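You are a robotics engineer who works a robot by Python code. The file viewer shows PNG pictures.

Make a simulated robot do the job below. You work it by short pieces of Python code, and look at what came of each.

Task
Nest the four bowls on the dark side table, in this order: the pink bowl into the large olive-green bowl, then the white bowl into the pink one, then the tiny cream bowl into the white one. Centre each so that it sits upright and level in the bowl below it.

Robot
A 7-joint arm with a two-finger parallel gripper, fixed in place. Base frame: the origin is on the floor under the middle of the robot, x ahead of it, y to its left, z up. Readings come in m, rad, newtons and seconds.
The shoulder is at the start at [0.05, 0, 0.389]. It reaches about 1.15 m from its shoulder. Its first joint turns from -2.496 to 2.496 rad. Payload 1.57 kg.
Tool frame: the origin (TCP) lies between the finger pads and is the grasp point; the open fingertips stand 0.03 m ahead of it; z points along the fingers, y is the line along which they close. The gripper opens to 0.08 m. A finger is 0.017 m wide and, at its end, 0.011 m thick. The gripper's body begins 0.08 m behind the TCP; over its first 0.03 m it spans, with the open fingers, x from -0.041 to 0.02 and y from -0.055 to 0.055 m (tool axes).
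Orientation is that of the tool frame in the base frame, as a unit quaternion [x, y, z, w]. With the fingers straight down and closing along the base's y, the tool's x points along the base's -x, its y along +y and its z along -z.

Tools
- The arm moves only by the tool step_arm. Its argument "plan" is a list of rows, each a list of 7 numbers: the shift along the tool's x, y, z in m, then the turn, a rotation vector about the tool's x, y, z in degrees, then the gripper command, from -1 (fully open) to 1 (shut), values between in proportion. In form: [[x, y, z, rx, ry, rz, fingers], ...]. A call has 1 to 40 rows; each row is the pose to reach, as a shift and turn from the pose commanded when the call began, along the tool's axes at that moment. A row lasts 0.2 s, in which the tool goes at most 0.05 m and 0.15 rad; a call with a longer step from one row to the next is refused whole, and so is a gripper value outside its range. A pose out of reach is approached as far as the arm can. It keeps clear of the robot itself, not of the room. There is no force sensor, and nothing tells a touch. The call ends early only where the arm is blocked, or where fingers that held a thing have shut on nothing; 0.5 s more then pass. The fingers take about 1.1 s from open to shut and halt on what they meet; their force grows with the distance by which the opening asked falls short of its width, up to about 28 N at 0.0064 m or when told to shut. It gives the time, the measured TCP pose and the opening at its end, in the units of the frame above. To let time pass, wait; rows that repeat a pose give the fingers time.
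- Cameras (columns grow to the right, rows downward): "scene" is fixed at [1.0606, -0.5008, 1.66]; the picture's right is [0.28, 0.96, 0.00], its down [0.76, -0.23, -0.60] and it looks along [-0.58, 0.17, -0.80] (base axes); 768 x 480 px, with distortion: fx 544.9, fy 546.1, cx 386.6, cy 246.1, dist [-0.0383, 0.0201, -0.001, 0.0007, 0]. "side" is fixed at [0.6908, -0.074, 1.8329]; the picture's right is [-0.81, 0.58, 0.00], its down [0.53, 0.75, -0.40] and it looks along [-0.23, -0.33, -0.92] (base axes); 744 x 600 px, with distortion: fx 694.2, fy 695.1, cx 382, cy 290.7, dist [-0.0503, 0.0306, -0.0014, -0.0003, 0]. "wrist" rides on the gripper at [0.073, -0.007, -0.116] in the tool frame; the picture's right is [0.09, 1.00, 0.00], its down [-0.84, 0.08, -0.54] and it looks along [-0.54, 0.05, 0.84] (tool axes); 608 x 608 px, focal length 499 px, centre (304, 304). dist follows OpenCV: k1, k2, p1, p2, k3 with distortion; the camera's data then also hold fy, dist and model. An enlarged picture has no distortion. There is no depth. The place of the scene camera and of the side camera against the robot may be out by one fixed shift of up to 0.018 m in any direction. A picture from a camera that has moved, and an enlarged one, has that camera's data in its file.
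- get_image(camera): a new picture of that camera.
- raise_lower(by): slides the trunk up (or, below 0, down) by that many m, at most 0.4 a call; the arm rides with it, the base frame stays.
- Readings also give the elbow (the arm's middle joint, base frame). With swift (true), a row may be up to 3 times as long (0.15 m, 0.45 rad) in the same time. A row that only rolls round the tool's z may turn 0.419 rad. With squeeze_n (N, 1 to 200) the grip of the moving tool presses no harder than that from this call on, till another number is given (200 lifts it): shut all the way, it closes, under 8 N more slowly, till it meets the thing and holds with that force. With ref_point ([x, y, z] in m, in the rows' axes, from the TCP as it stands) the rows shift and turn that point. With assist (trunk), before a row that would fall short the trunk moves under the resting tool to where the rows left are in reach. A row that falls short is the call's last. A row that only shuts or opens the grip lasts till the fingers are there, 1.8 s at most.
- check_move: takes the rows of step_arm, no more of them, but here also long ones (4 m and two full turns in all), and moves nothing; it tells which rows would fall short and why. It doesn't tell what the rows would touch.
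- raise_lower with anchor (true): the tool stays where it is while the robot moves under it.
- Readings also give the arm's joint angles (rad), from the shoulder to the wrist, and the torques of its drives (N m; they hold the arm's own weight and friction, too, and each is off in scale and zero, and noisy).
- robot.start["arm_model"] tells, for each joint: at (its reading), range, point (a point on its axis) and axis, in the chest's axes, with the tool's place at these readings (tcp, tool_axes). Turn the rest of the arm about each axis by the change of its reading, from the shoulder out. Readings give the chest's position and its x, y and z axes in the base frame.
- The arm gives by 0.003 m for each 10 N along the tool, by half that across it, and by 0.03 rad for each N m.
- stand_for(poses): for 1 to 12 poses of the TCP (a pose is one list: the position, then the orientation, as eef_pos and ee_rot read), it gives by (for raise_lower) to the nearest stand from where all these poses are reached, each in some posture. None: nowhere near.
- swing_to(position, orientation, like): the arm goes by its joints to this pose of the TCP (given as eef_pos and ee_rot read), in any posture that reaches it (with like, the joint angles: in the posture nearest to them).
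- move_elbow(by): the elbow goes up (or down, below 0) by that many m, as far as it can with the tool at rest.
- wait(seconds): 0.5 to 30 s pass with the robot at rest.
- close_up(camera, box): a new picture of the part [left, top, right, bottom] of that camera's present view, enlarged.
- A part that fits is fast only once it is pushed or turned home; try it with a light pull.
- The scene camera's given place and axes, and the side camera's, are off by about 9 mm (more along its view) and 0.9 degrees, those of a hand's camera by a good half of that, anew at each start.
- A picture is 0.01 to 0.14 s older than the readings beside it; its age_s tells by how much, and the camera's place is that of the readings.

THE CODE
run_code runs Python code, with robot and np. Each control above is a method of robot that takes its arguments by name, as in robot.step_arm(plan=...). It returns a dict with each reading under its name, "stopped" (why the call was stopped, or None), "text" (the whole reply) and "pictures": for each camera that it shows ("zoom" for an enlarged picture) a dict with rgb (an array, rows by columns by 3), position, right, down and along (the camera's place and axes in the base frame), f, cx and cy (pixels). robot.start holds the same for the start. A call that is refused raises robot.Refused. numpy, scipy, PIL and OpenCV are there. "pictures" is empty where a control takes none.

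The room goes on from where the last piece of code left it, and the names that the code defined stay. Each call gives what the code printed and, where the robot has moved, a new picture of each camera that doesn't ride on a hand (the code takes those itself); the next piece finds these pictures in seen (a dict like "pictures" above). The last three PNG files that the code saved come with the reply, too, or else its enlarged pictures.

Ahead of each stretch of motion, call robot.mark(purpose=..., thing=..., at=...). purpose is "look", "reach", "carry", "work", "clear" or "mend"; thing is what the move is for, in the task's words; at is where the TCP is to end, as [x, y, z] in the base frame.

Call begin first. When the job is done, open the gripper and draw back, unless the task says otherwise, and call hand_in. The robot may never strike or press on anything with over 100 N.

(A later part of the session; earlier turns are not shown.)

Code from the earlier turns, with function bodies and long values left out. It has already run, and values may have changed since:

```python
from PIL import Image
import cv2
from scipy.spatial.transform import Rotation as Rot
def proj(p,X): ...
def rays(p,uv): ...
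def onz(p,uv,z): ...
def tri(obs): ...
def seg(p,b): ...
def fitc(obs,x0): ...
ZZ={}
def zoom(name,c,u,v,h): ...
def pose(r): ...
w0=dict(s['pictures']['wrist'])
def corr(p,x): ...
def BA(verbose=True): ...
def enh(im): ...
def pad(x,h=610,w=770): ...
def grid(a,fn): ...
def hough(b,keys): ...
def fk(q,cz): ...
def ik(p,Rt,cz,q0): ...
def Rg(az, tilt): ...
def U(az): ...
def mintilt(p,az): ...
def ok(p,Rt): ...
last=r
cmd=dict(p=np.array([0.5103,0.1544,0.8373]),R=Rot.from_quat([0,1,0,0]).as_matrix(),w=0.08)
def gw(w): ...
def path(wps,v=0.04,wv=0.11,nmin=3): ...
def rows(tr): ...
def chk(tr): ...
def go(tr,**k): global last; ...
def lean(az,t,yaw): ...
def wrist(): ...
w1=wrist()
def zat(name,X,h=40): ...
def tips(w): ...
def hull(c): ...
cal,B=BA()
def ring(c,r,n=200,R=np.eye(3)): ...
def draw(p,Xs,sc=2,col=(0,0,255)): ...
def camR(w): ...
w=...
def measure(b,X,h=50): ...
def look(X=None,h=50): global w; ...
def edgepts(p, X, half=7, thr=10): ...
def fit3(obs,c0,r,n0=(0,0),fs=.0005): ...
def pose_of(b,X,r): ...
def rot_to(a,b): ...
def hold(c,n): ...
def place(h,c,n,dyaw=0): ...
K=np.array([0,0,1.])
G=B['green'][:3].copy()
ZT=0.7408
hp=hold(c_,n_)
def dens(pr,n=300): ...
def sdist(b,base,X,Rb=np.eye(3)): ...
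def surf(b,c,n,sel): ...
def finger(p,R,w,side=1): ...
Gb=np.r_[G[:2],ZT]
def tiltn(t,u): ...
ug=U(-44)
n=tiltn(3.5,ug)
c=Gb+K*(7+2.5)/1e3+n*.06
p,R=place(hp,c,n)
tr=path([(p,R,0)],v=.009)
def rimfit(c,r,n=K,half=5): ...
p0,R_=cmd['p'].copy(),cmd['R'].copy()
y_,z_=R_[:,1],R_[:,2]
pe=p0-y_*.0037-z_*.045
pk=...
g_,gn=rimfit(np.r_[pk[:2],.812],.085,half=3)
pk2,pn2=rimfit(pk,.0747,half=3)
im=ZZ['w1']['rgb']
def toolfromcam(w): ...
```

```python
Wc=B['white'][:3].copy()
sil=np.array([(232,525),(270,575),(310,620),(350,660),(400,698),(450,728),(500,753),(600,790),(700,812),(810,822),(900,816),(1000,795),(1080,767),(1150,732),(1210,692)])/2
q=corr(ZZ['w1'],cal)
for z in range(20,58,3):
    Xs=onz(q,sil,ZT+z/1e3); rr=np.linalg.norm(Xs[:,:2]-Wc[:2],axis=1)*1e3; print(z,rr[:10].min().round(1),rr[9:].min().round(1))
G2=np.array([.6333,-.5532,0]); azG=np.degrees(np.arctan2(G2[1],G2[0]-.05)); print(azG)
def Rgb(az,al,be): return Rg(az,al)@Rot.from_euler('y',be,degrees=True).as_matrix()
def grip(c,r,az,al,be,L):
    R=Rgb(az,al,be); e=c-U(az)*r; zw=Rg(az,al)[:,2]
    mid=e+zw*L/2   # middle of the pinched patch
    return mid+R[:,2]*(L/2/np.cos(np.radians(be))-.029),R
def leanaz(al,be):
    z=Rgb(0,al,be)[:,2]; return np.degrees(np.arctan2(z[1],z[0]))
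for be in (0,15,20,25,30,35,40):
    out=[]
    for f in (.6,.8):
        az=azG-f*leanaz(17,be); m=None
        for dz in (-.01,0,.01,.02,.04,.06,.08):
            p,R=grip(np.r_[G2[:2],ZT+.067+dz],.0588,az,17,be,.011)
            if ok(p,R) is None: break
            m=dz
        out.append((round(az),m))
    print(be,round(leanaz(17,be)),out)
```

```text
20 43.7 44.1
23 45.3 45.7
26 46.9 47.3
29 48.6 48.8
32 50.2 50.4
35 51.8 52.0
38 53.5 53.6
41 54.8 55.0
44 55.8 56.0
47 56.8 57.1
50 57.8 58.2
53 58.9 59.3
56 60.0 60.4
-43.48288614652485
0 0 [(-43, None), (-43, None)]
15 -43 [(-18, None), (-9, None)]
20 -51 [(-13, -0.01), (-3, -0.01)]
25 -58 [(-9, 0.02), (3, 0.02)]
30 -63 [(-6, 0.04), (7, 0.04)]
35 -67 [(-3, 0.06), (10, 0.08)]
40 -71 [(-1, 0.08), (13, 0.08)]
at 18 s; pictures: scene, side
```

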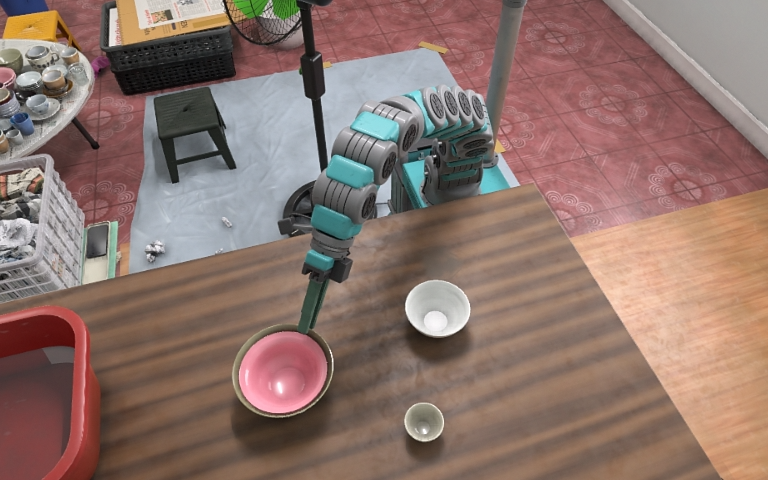

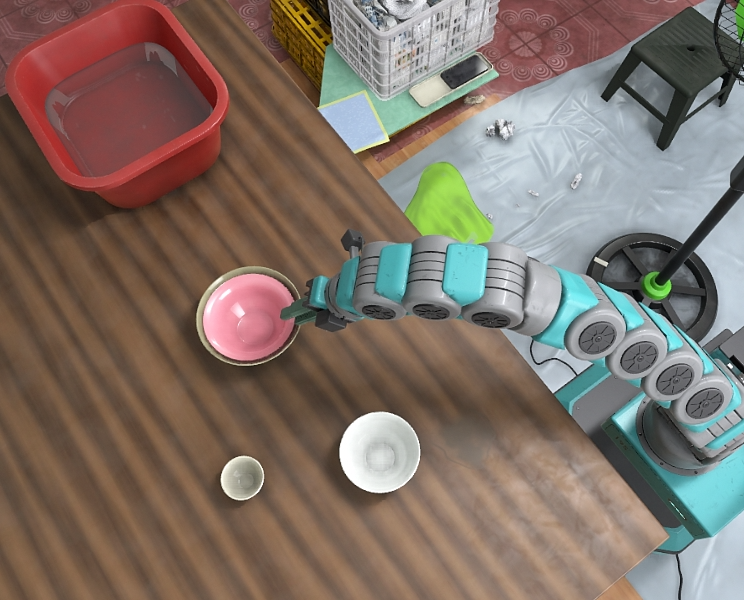

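```python
def grip2(c,r,az,al,be,D):
    R=Rgb(az,al,be); Rw=Rg(az,al); e=c-U(az)*r; b=np.radians(be)
    # deepest tip corner D under the rim; rim chord of the pad centred on the radial plane
    fr=min(.017*np.cos(b),D/np.tan(b)); bk=D*np.tan(b)
    corner=e+Rw[:,2]*D-Rw[:,0]*(fr-bk)/2
    return corner-R@np.array([-.0085,0,.029]),R
azw=8
gpw,Rw=grip2(Wc+[0,0,.0008],.0588,azw,19,35,.012); zw=Rg(azw,19)[:,2]
print(gpw,[(gpw+Rw@np.array([a*.0085,0,.029]))[2]-Wc[2] for a in (1,-1)])
prew=gpw-zw*.028
def slerp(Ra,Rb,f): return Ra@Rot.from_rotvec(Rot.from_matrix(Ra.T@Rb).as_rotvec()*f).as_matrix()
mid=.35*cmd['p']+.65*prew; mid[2]=.868
tr=path([(mid,slerp(cmd['R'],Rw,.75),.022),(prew,Rw,.024)],v=.035)
chk(tr)
pa,Ra=grip2(np.r_[G2[:2],ZT+.075],.0588,azw,19,35,.012)
chk(tr+[(gpw,Rw,.02),(gpw+[0,0,.085],Rw,0),(pa+[-.01,.09,.07],Rw,0),(pa+[0,.03,.066],Rw,0),(pa+[0,0,.04],Rw,0),(pa,Rw,0)])
```

```text
[ 0.52089295 -0.25471496  0.81358195] [np.float64(-0.0013266609305602195), np.float64(-0.01054622290719176)]
11 every row is in reach
17 every row is in reach
at 18 s; pictures: scene, side
```

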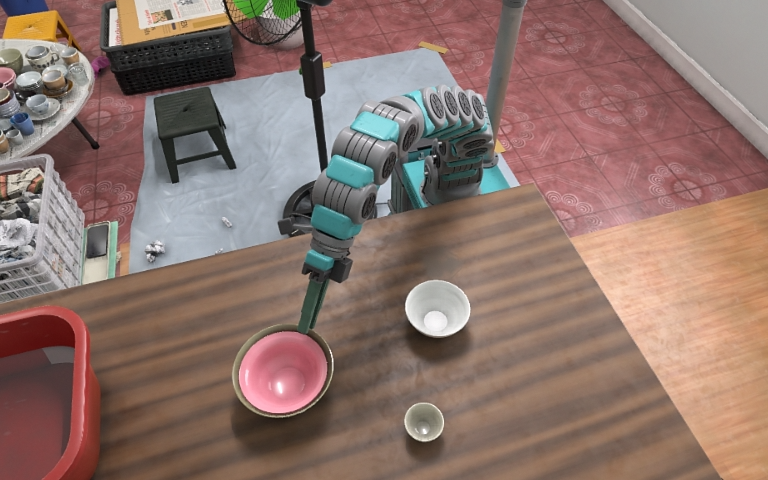

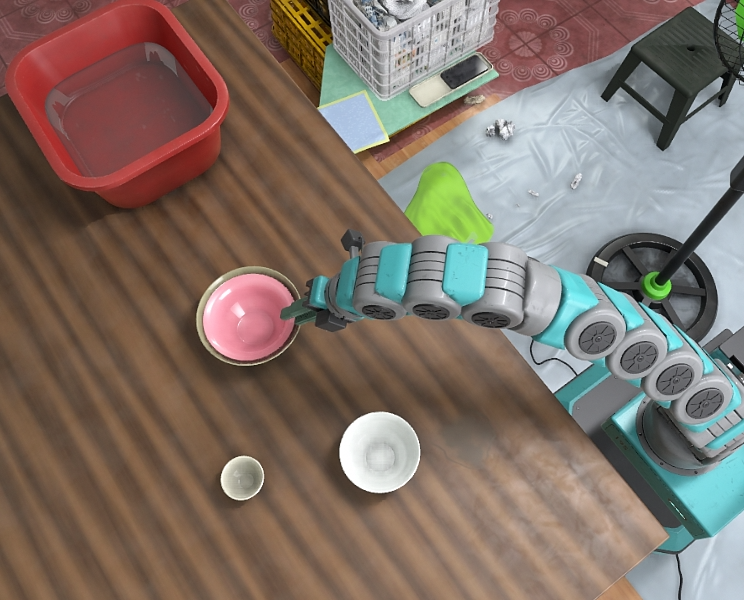

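```python
robot.mark(purpose='reach',thing='white bowl',at=prew.tolist())
go(tr); look(Wc,50); w2=w
print((toolfromcam(w)[0]-cmd['p'])*1e3,Rot.from_matrix(cmd['R'].T@toolfromcam(w)[1]).as_rotvec(degrees=True))
rimfit(Wc,.0602,half=3)
zat('B',cmd['p']+cmd['R'][:,2]*.025,20)
for c in ('scene','side'): print(c,(proj(corr(ZZ['B'+c],cal),tips(last['width']))).round(0).tolist())
grid([ZZ['Bscene']['rgb'],ZZ['Bside']['rgb']],'a.png')
Image.fromarray(draw(w,[ring(Wc,.0602),tips(last['width'])])).save('w.png')
```

```text
time_s: 20.9
eef_pos: [0.5116, -0.255, 0.8395]
ee_rot: [0.677, -0.656, 0.326, 0.076]
width: 0.023
joint angles: [0.061, -0.002, 0.148, 0.393, -0.876, 0.398, -1.552]
joint torques: [-0.42, -8.01, -2.56, -3.06, -1.04, -0.44, -0.12]
elbow: [0.1891, -0.0854, 1.0703]
joints allow a turn about the tool's z of: [5.411, -1.571]
trunk travel left (down, up): [-0.209, 0.001]
chest position: [0.0001, 0.0006, 0.5765]
chest axes: [[1.0, 0.0, -0.0007], [0.0, 1.0, -0.0003], [0.0007, 0.0003, 1.0]]
stopped None err mm [-0.3  1.  -0.6] deg [-0.16 -0.07  0.12]
[-0.23446647 -0.21959733 -1.78455872] [-0.21771255  0.11886944  0.16097855]
centre [ 0.5863 -0.2581  0.7973] tilt 0.4 towards 41 res mm 0.14
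scene [[312.0, 220.0], [397.0, 238.0], [376.0, 297.0], [462.0, 315.0]]
side [[391.0, 198.0], [448.0, 314.0], [265.0, 302.0], [323.0, 419.0]]
at 21 s; pictures: scene, side, look.png, a.png, w.png
```

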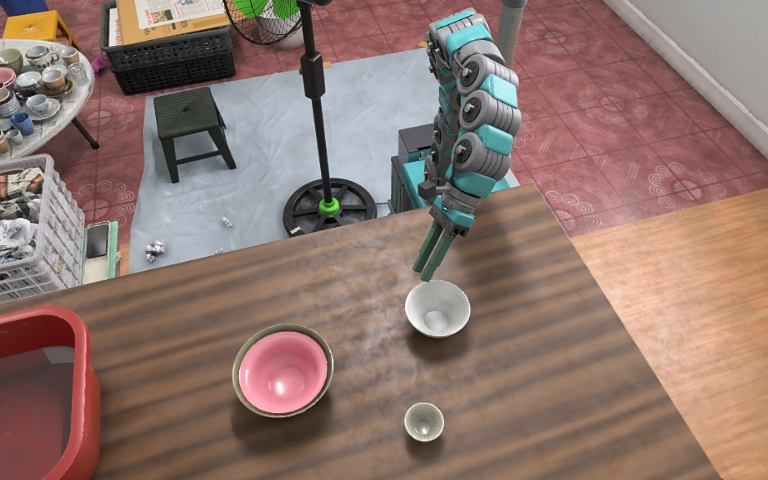

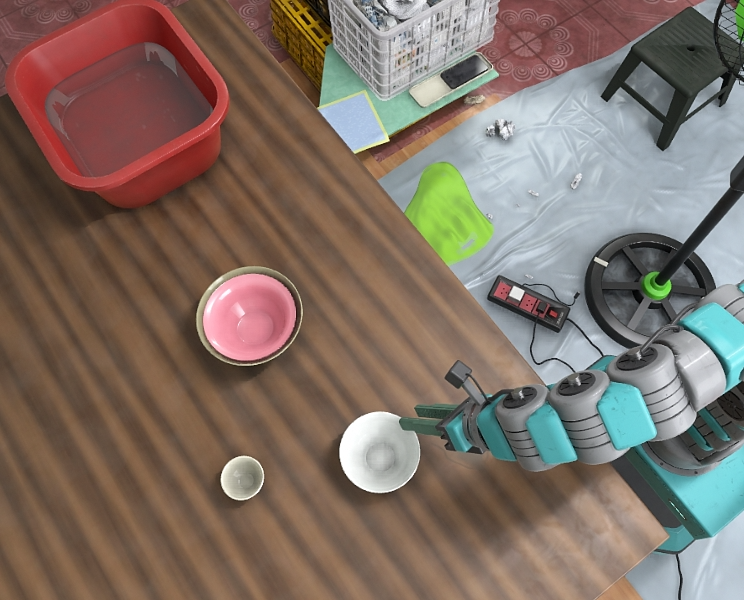

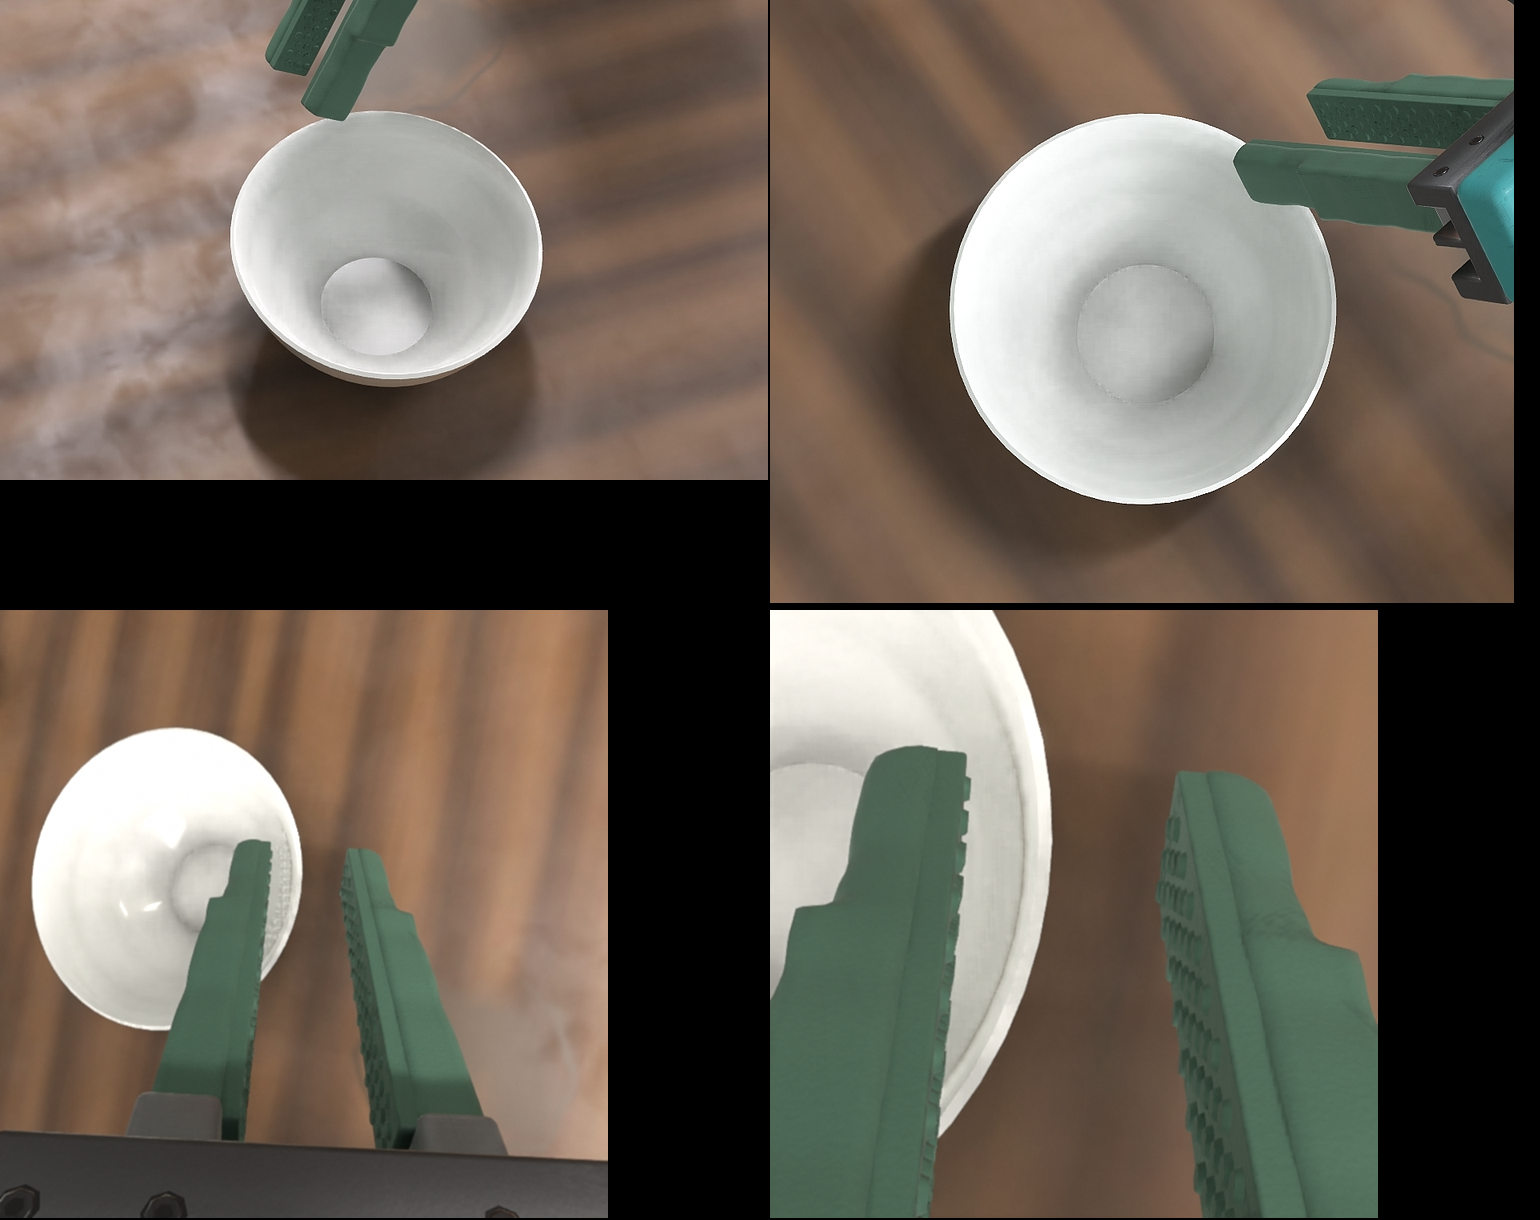

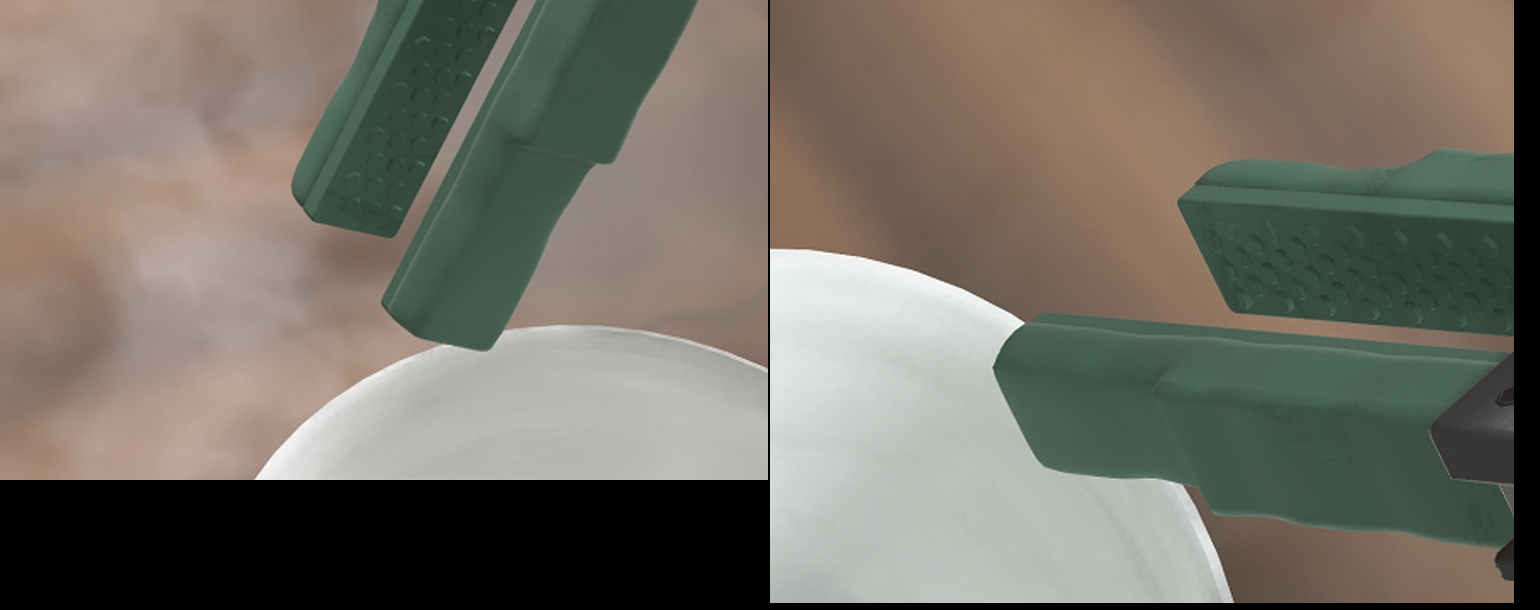

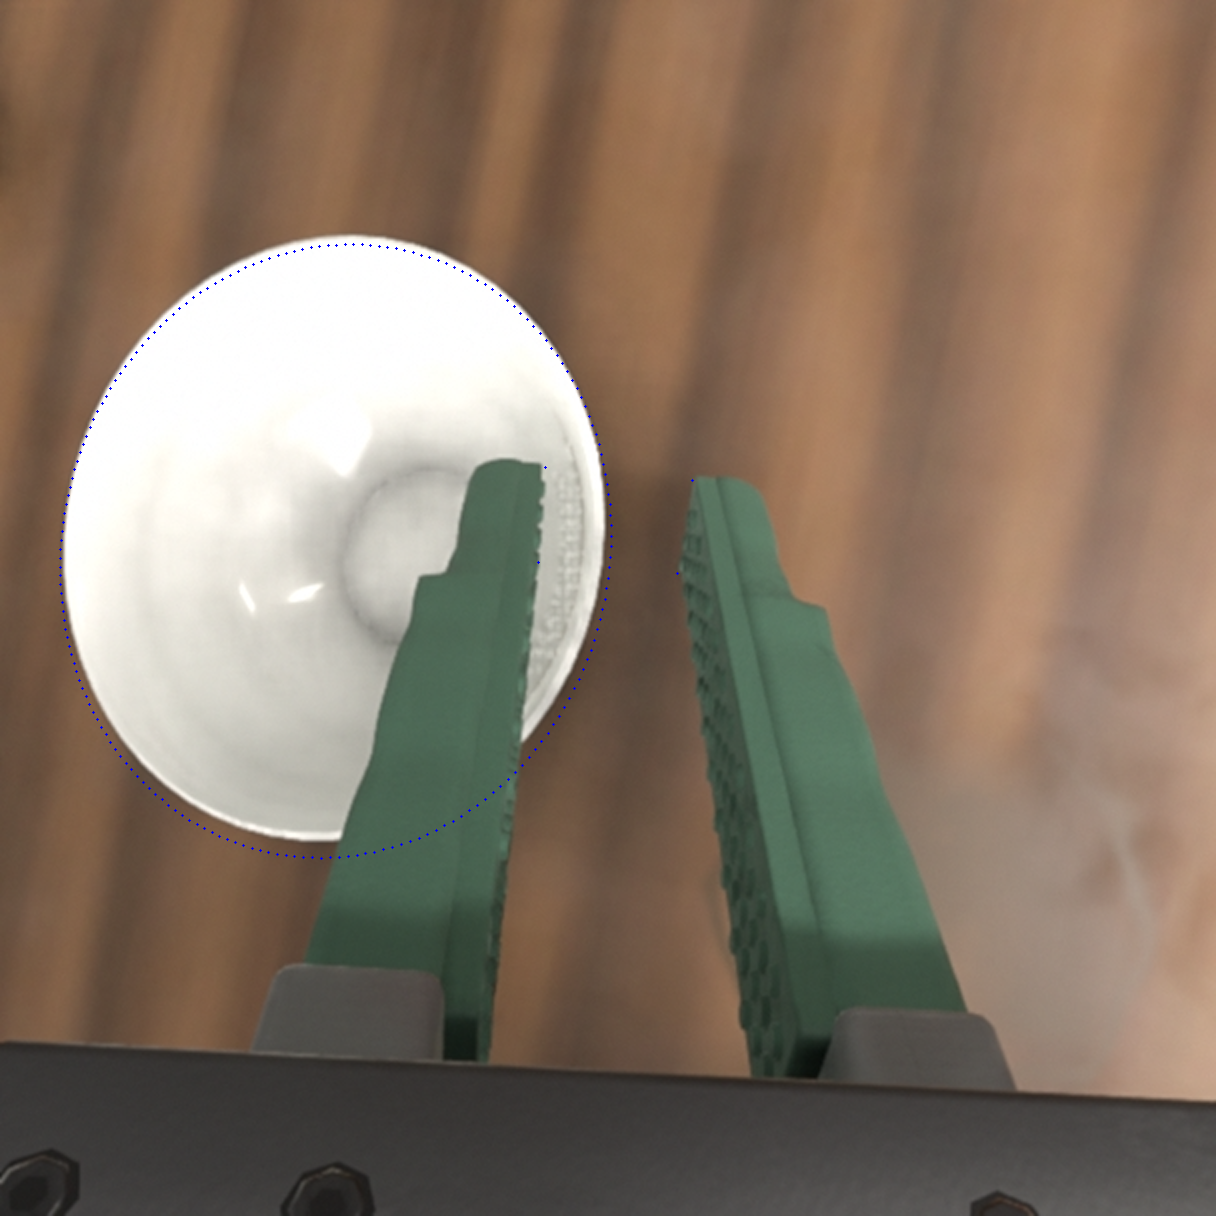

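```python
offs=[]
for a,us,ud in ((1,(313,222),(406,202)),(-1,(394,239),(463,313))):
    X,e=tri([(corr(ZZ['Bscene'],cal),us),(corr(ZZ['Bside'],cal),ud)])
    o=X-(cmd['p']+cmd['R']@np.array([a*.0083,.023/2+.0005,.029])); offs.append(o); print(o*1e3,e)
off=np.mean(offs,0)
assert np.linalg.norm(off)<.005
gpw2=gpw-off
robot.mark(purpose='reach',thing='white bowl',at=gpw2.tolist())
go(path([(gpw2,Rw,.02)],v=.014)+[(gpw2,Rw,0.)])
look(Wc,50); c_,n_=pose_of('white',Wc,.0602); c_,n_=rimfit(c_,.0602,n_,half=4)
```

```text
[-1.35720089  1.25889513 -4.39330983] [np.float64(9.338352243813001e-05), np.float64(9.338352243800602e-05)]
[-1.61899972  1.11663229 -4.54786448] [np.float64(1.4529594882561088e-05), np.float64(1.4529594882619342e-05)]
time_s: 22.5
eef_pos: [0.5214, -0.2561, 0.8191]
ee_rot: [0.68, -0.652, 0.326, 0.075]
width: 0.0047
joint angles: [0.082, 0.007, 0.145, 0.405, -0.881, 0.375, -1.524]
joint torques: [0.67, -7.86, -2.64, -2.86, -1.07, 0.16, 0.01]
elbow: [0.1976, -0.0842, 1.0617]
joints allow a turn about the tool's z of: [5.411, -1.571]
trunk travel left (down, up): [-0.209, 0.001]
chest position: [0.0001, 0.0006, 0.5765]
chest axes: [[1.0, 0.0, -0.0007], [0.0, 1.0, -0.0003], [0.0007, 0.0003, 1.0]]
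stopped None err mm [-1.  -0.2  1. ] deg [ 0.1  -0.22 -0.38]
centre [ 0.5853 -0.2601  0.7974] tilt 1.8 towards -138 res mm 0.16
centre [ 0.5853 -0.26    0.7978] tilt 1.6 towards -138 res mm 0.05
at 23 s; pictures: scene, side, look.png
```

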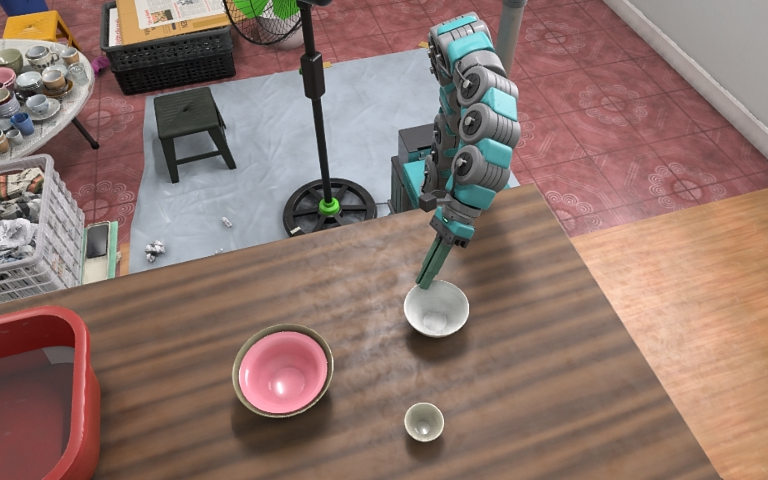

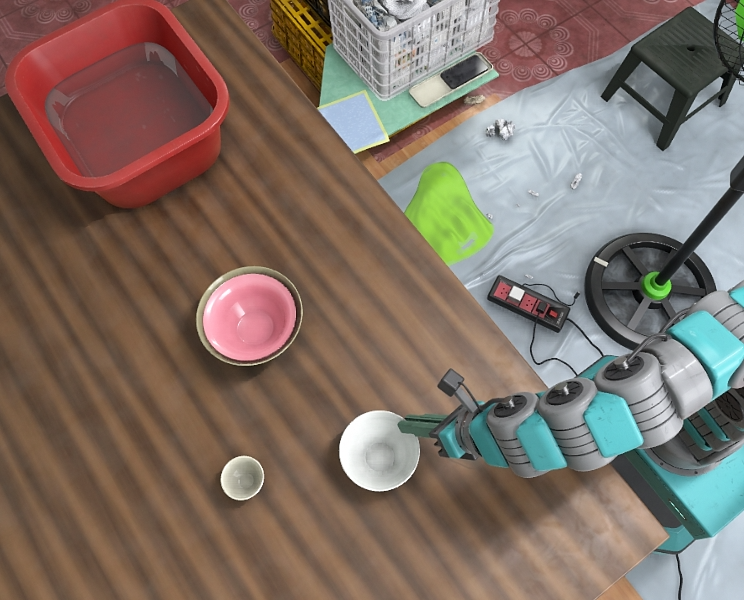

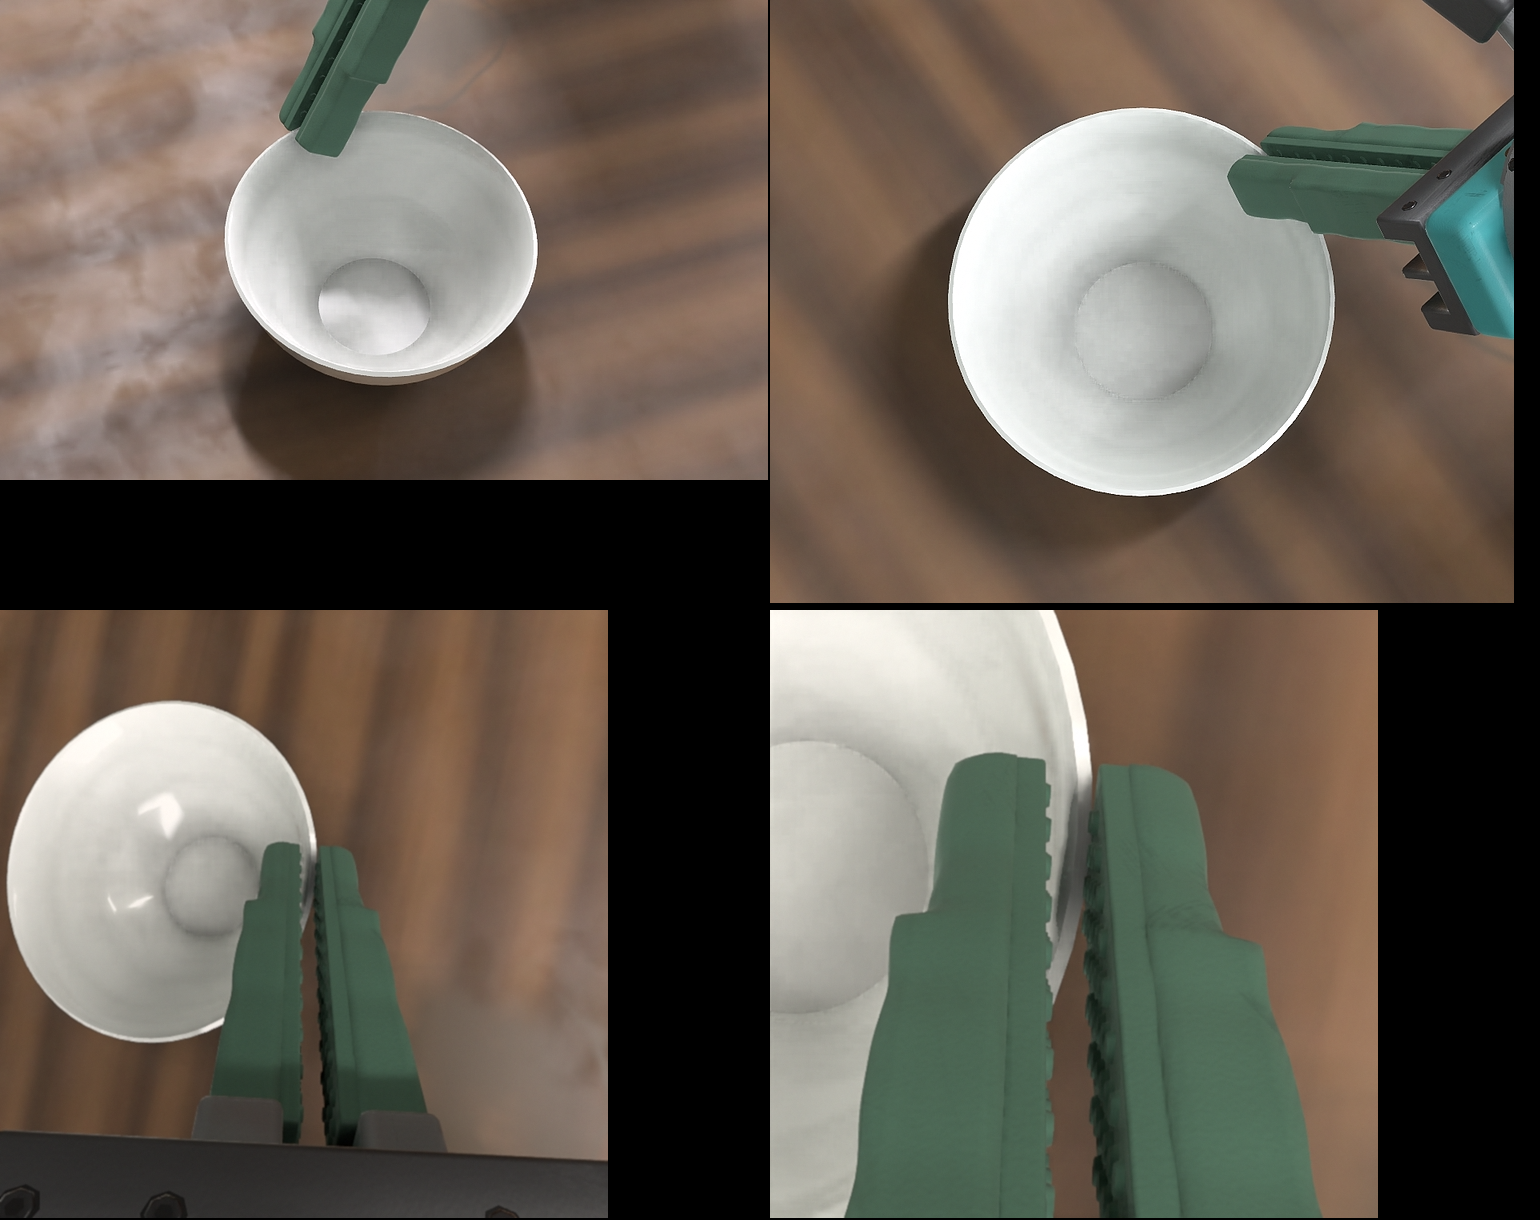

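```python
hw=hold(c_,n_)
p=cmd['p']+[0,0,.02]
robot.mark(purpose='carry',thing='white bowl',at=p.tolist())
go(path([(p,Rw,0)],v=.012))
X=cmd['p']+cmd['R']@hw[0]; look(X,50); c_,n_=pose_of('white',X,.0602); c_,n_=rimfit(c_,.0602,n_,half=4); print(X)
```

```text
time_s: 23.8
eef_pos: [0.5224, -0.2571, 0.839]
ee_rot: [0.679, -0.653, 0.325, 0.077]
width: 0.0045
joint angles: [0.054, 0.007, 0.15, 0.384, -0.874, 0.398, -1.566]
joint torques: [0.13, -9.97, -3.36, -4.84, -1.42, -1.25, -0.08]
elbow: [0.1983, -0.0838, 1.0675]
joints allow a turn about the tool's z of: [5.411, -1.571]
trunk travel left (down, up): [-0.209, 0.001]
chest position: [0.0002, 0.0005, 0.5765]
chest axes: [[1.0, 0.0, -0.0009], [0.0, 1.0, -0.0002], [0.0009, 0.0002, 1.0]]
stopped None err mm [ 0.  -1.2  0.9] deg [-0.18 -0.12 -0.31]
centre [ 0.5854 -0.2606  0.8097] tilt 5.3 towards 2 res mm 0.16
centre [ 0.5855 -0.2606  0.8101] tilt 5.5 towards 1 res mm 0.03
[ 0.58530525 -0.26003795  0.8178373 ]
at 24 s; pictures: scene, side, look.png
```

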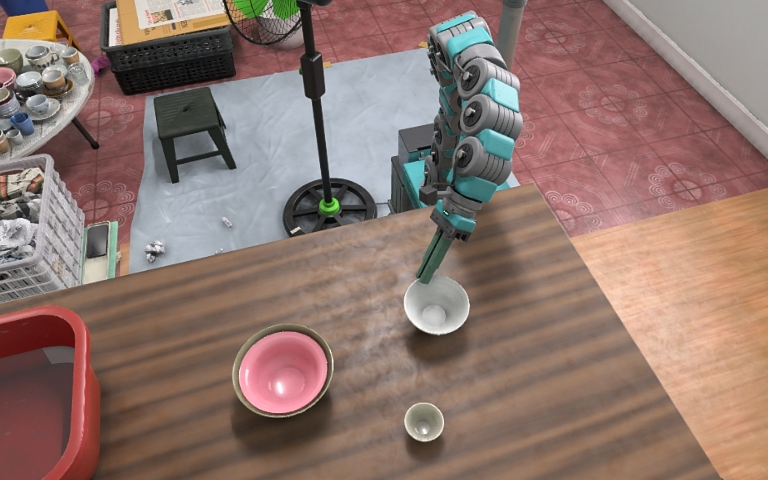

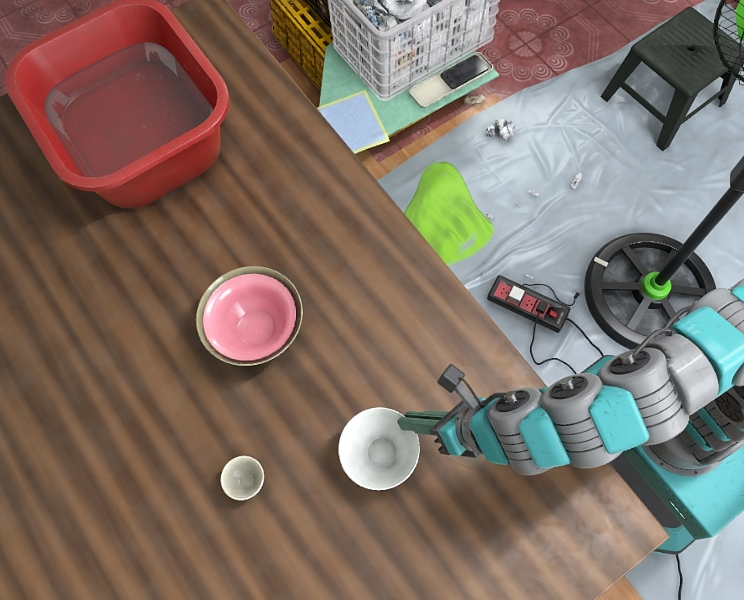

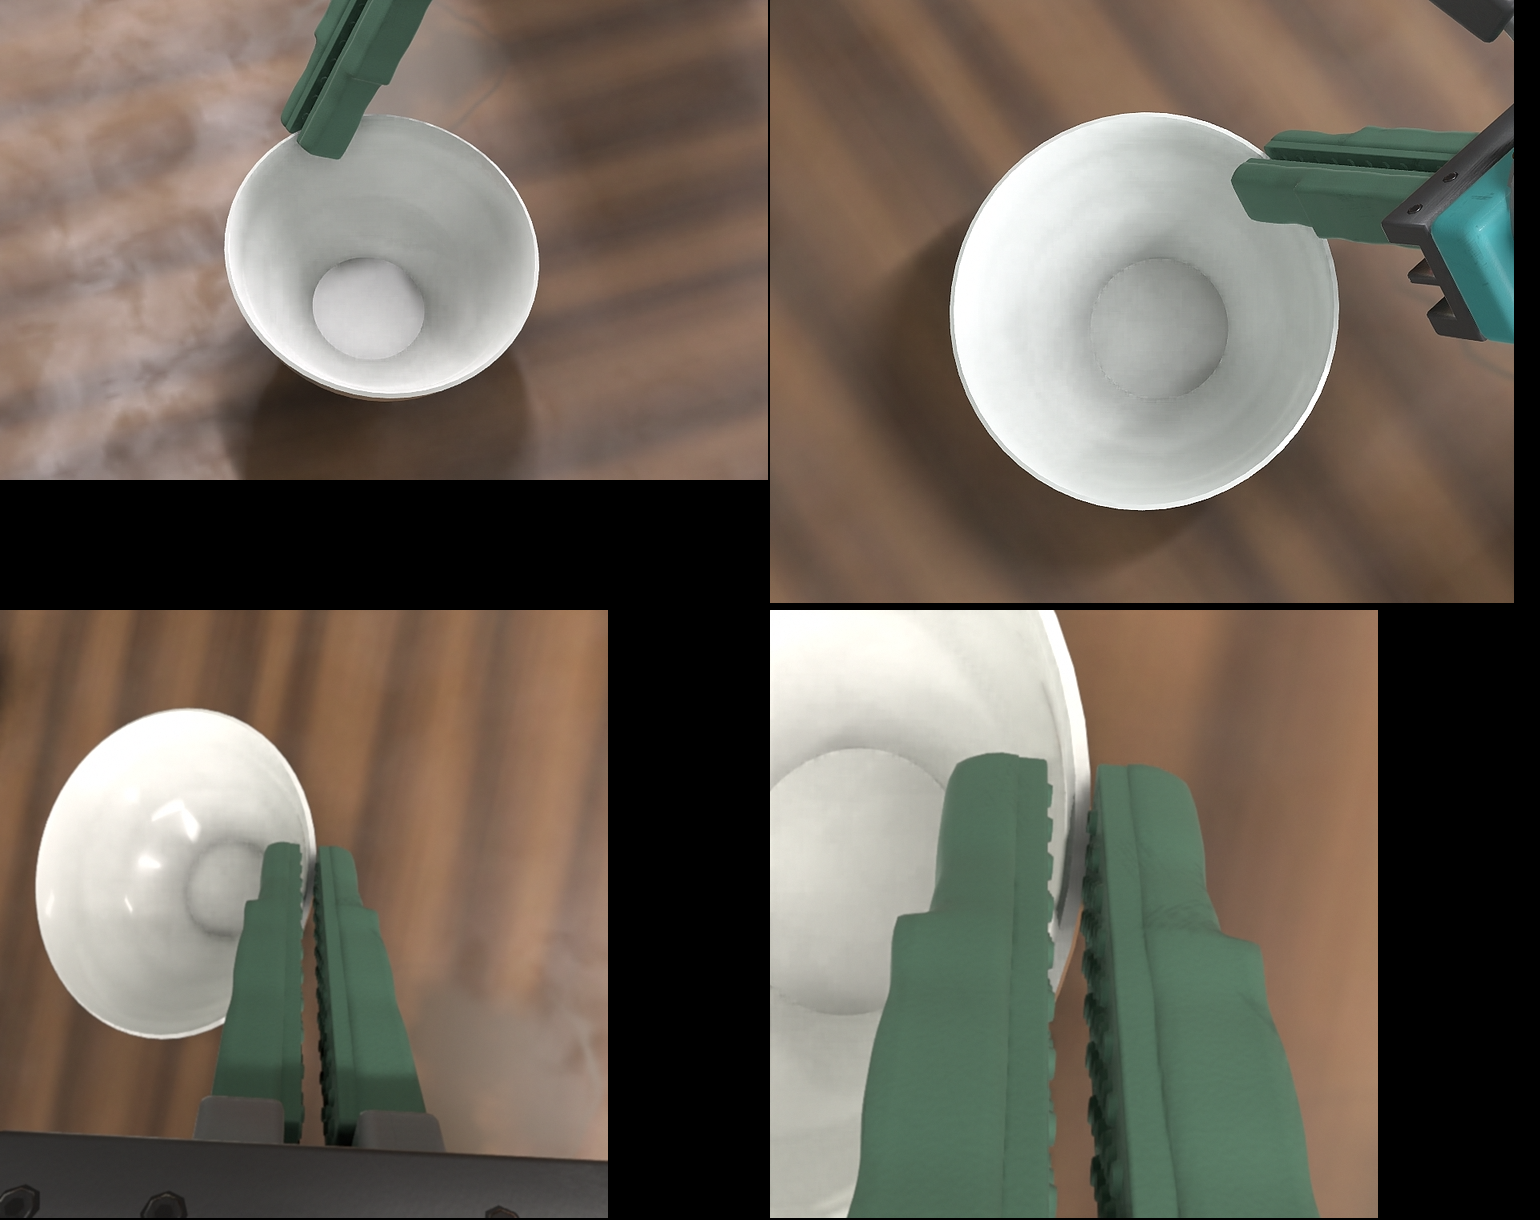

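```python
wa=w; last=robot.wait(seconds=0.7); print(last['time_s'],last['width'])
look(X,50); c_,n_=rimfit(c_,.0602,n_,half=4)
def lm(w): 
    g=w['rgb'][285:295,:100,2].mean(0); i=np.argmax(g>160); return i-(g[i]-160)/(g[i]-g[i-1])
print(lm(wa),lm(w))
zat('B',cmd['p']+cmd['R'][:,2]*.025,20)
grid([ZZ['Bscene']['rgb'],ZZ['Bside']['rgb']],'a.png')
for c in ('scene','side'): print(c,(proj(corr(ZZ['B'+c],cal),tips(last['width'])+off)).round(0).tolist())
zat('M',G,58); g_,gn=rimfit(g_,.085,half=3); pk,pn=rimfit(pk2,.0747,half=3)
```

```text
24.5 0.0045
centre [ 0.5854 -0.2607  0.8105] tilt 5.6 towards 3 res mm 0.04
35.607868020304565 35.756410256410255
scene [[327.0, 255.0], [413.0, 273.0], [340.0, 270.0], [426.0, 288.0]]
side [[351.0, 240.0], [408.0, 355.0], [326.0, 260.0], [384.0, 376.0]]
centre [ 0.633  -0.5526  0.8126] tilt 0.4 towards 31 res mm 0.09
centre [ 0.6338 -0.5532  0.805 ] tilt 0.9 towards 49 res mm 0.13
at 24 s; pictures: scene, side, look.png, a.png
```

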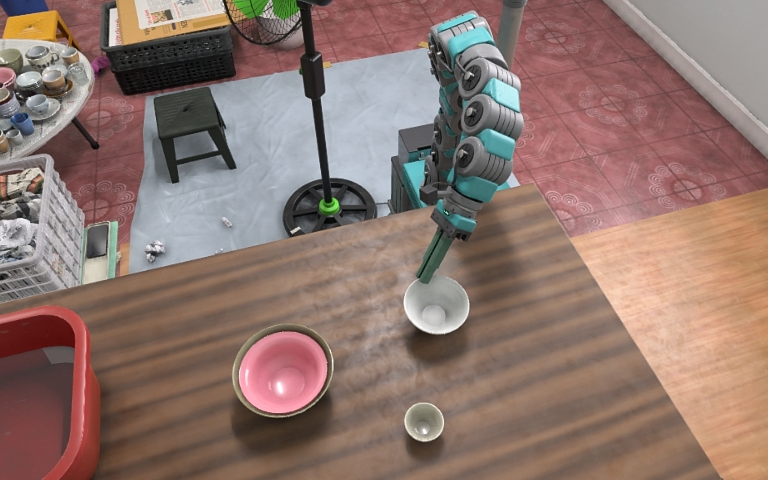

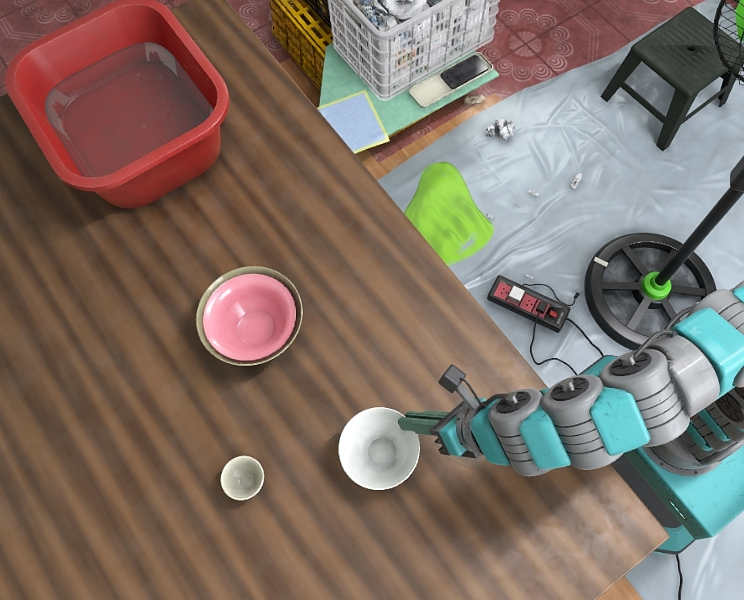

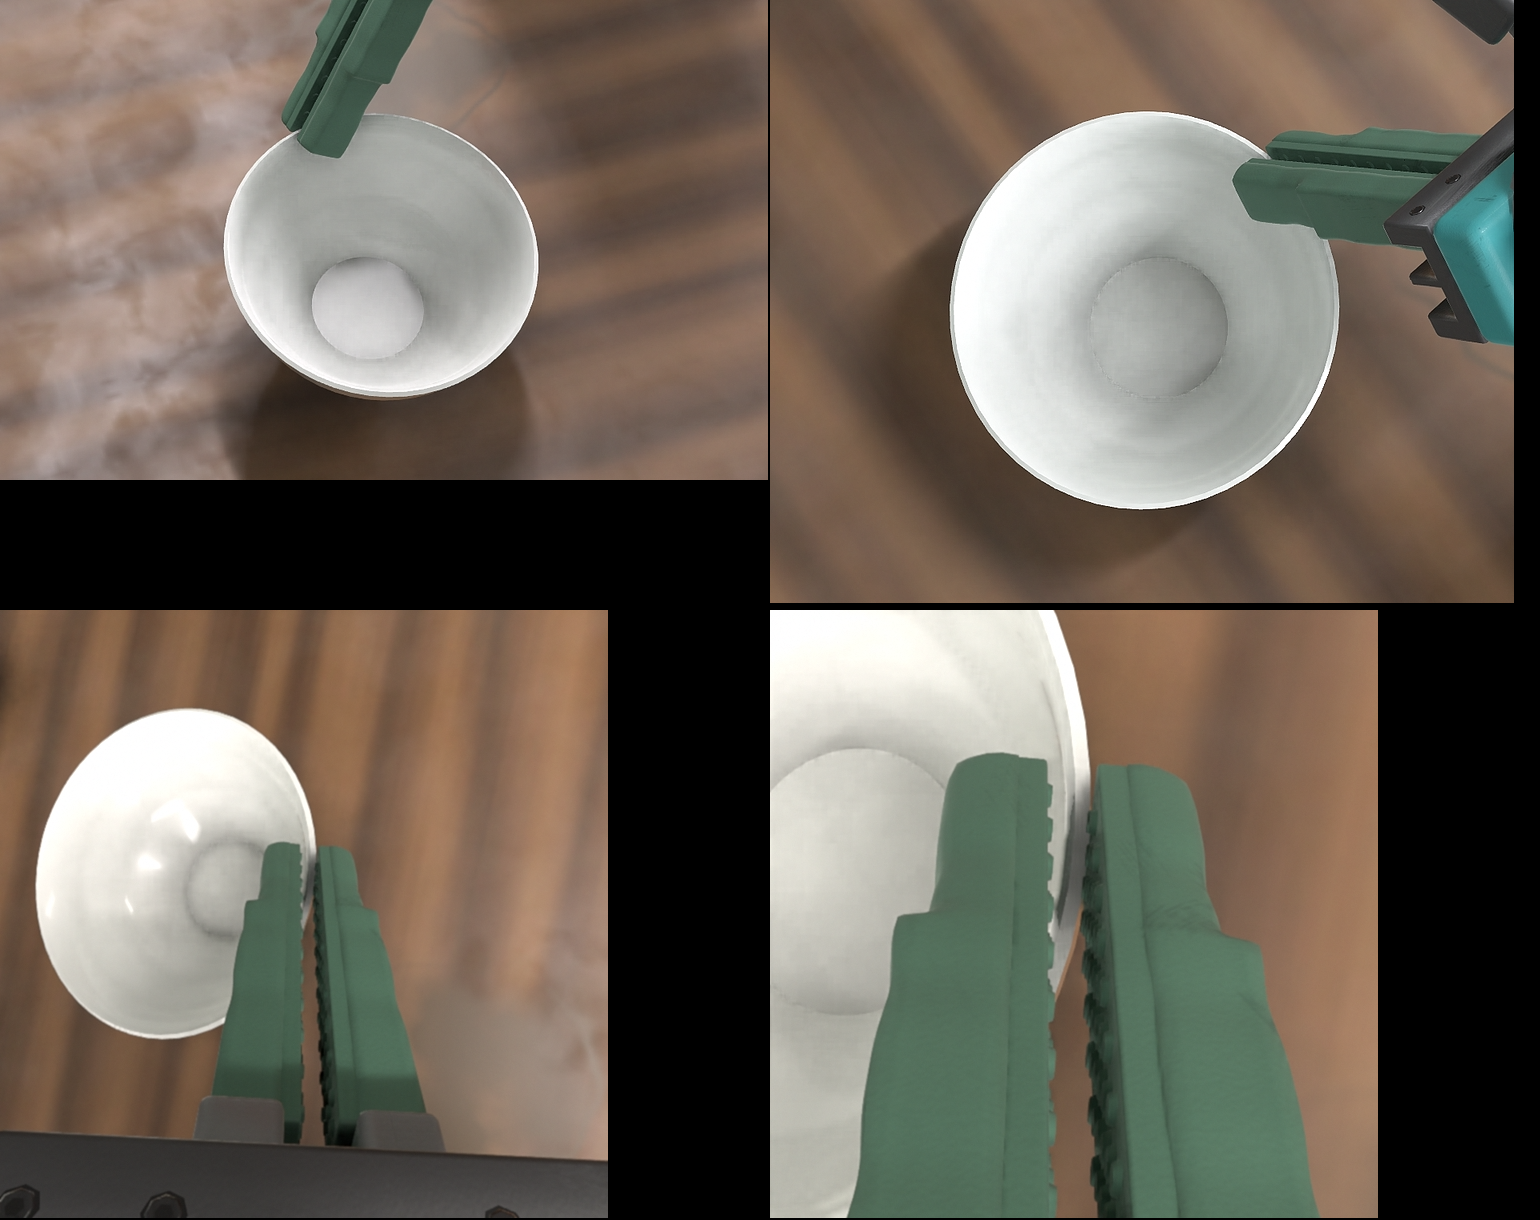

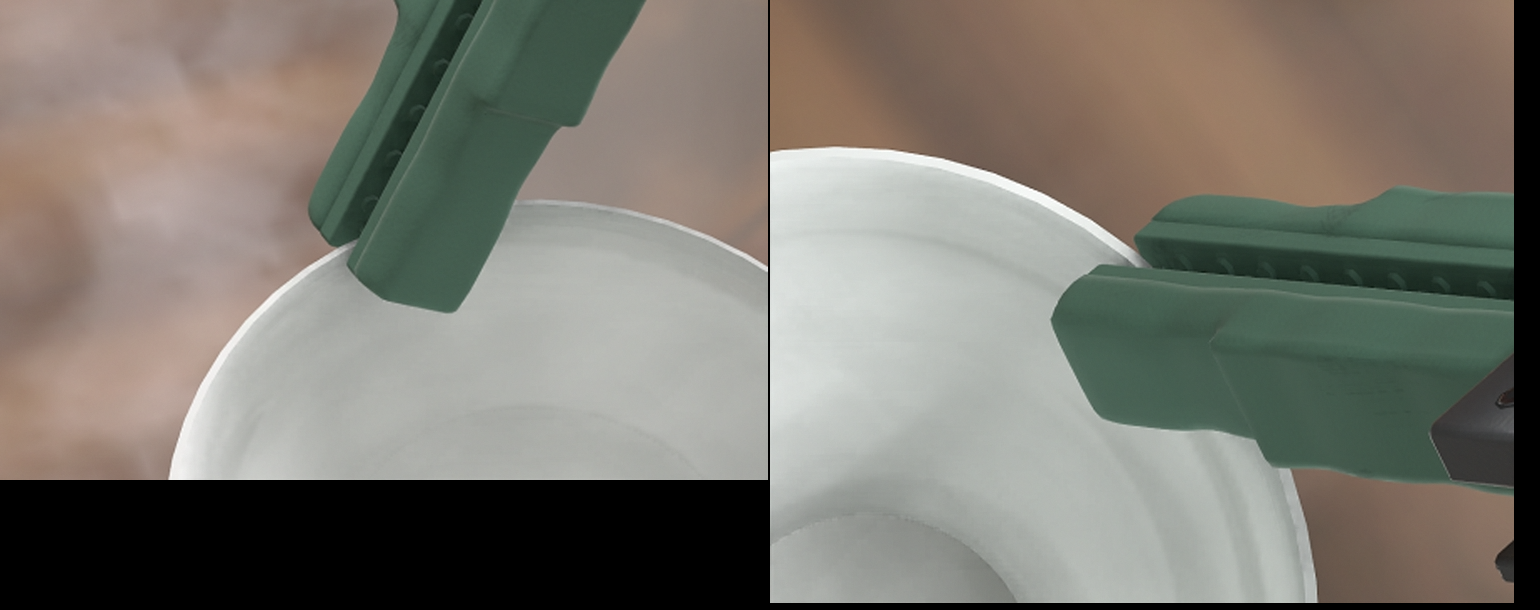

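```python
hw=hold(c_,n_); c0=c_.copy(); PK=np.array([.6335,-.5532]); HW=.0565
def at(f,h): return np.r_[(1-f)*c0[:2]+f*PK,ZT+HW+h]
wps=[place(hw,at(.15,.05),(K+n_)/np.linalg.norm(K+n_)),place(hw,at(.55,.09),K),place(hw,at(.87,.086),K),place(hw,at(1,.04),K)]
tr=path([(p,R,0) for p,R in wps],v=.02); chk(tr)
if 'every row is in reach' in robot.check_move(plan=rows(tr))['text']:
    robot.mark(purpose='carry',thing='white bowl',at=wps[-1][0].tolist())
    go(tr); X=cmd['p']+cmd['R']@hw[0]; look(X-[0,0,.015],60); print(X,lm(w))
    c_,n_=rimfit(X,.0602,half=9); c_,n_=rimfit(c_,.0602,n_,half=4)
    g_,gn=rimfit(g_,.085,half=3)
    zat('B',cmd['p']+cmd['R'][:,2]*.025,20)
    grid([ZZ['Bscene']['rgb'],ZZ['Bside']['rgb']]+[draw(ZZ['M'+c],[ring(c_,.0602,100,rot_to(K,n_)),ring(pk,.0747,100)],1) for c in ('scene','side')],'a.png')
```

```text
19 every row is in reach
time_s: 28.7
eef_pos: [0.5677, -0.5508, 0.8586]
ee_rot: [0.662, -0.657, 0.358, 0.042]
width: 0.0045
joint angles: [0.061, 0.229, 0.363, 0.033, -0.62, 0.449, -2.491]
joint torques: [-0.14, -12.06, -7.24, -6.69, 0.14, -1.49, 0.0]
elbow: [0.3207, -0.2336, 0.9748]
joints allow a turn about the tool's z of: [5.585, -0.524]
trunk travel left (down, up): [-0.209, 0.001]
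chest position: [0.0013, -0.0006, 0.5755]
chest axes: [[1.0, 0.0, -0.0015], [0.0, 1.0, 0.0009], [0.0015, -0.0009, 1.0]]
stopped None err mm [-0.4 -2.2 -0. ] deg [ 0.08 -0.02 -0.19]
[ 0.6335 -0.5532  0.8373] 38.72364672364672
centre [ 0.6344 -0.5553  0.8363] tilt 0.7 towards -30 res mm 0.06
centre [ 0.6344 -0.5554  0.8363] tilt 0.7 towards -30 res mm 0.06
centre [ 0.633  -0.5525  0.8128] tilt 0.4 towards 41 res mm 0.08
at 29 s; pictures: scene, side, look.png, a.png
```

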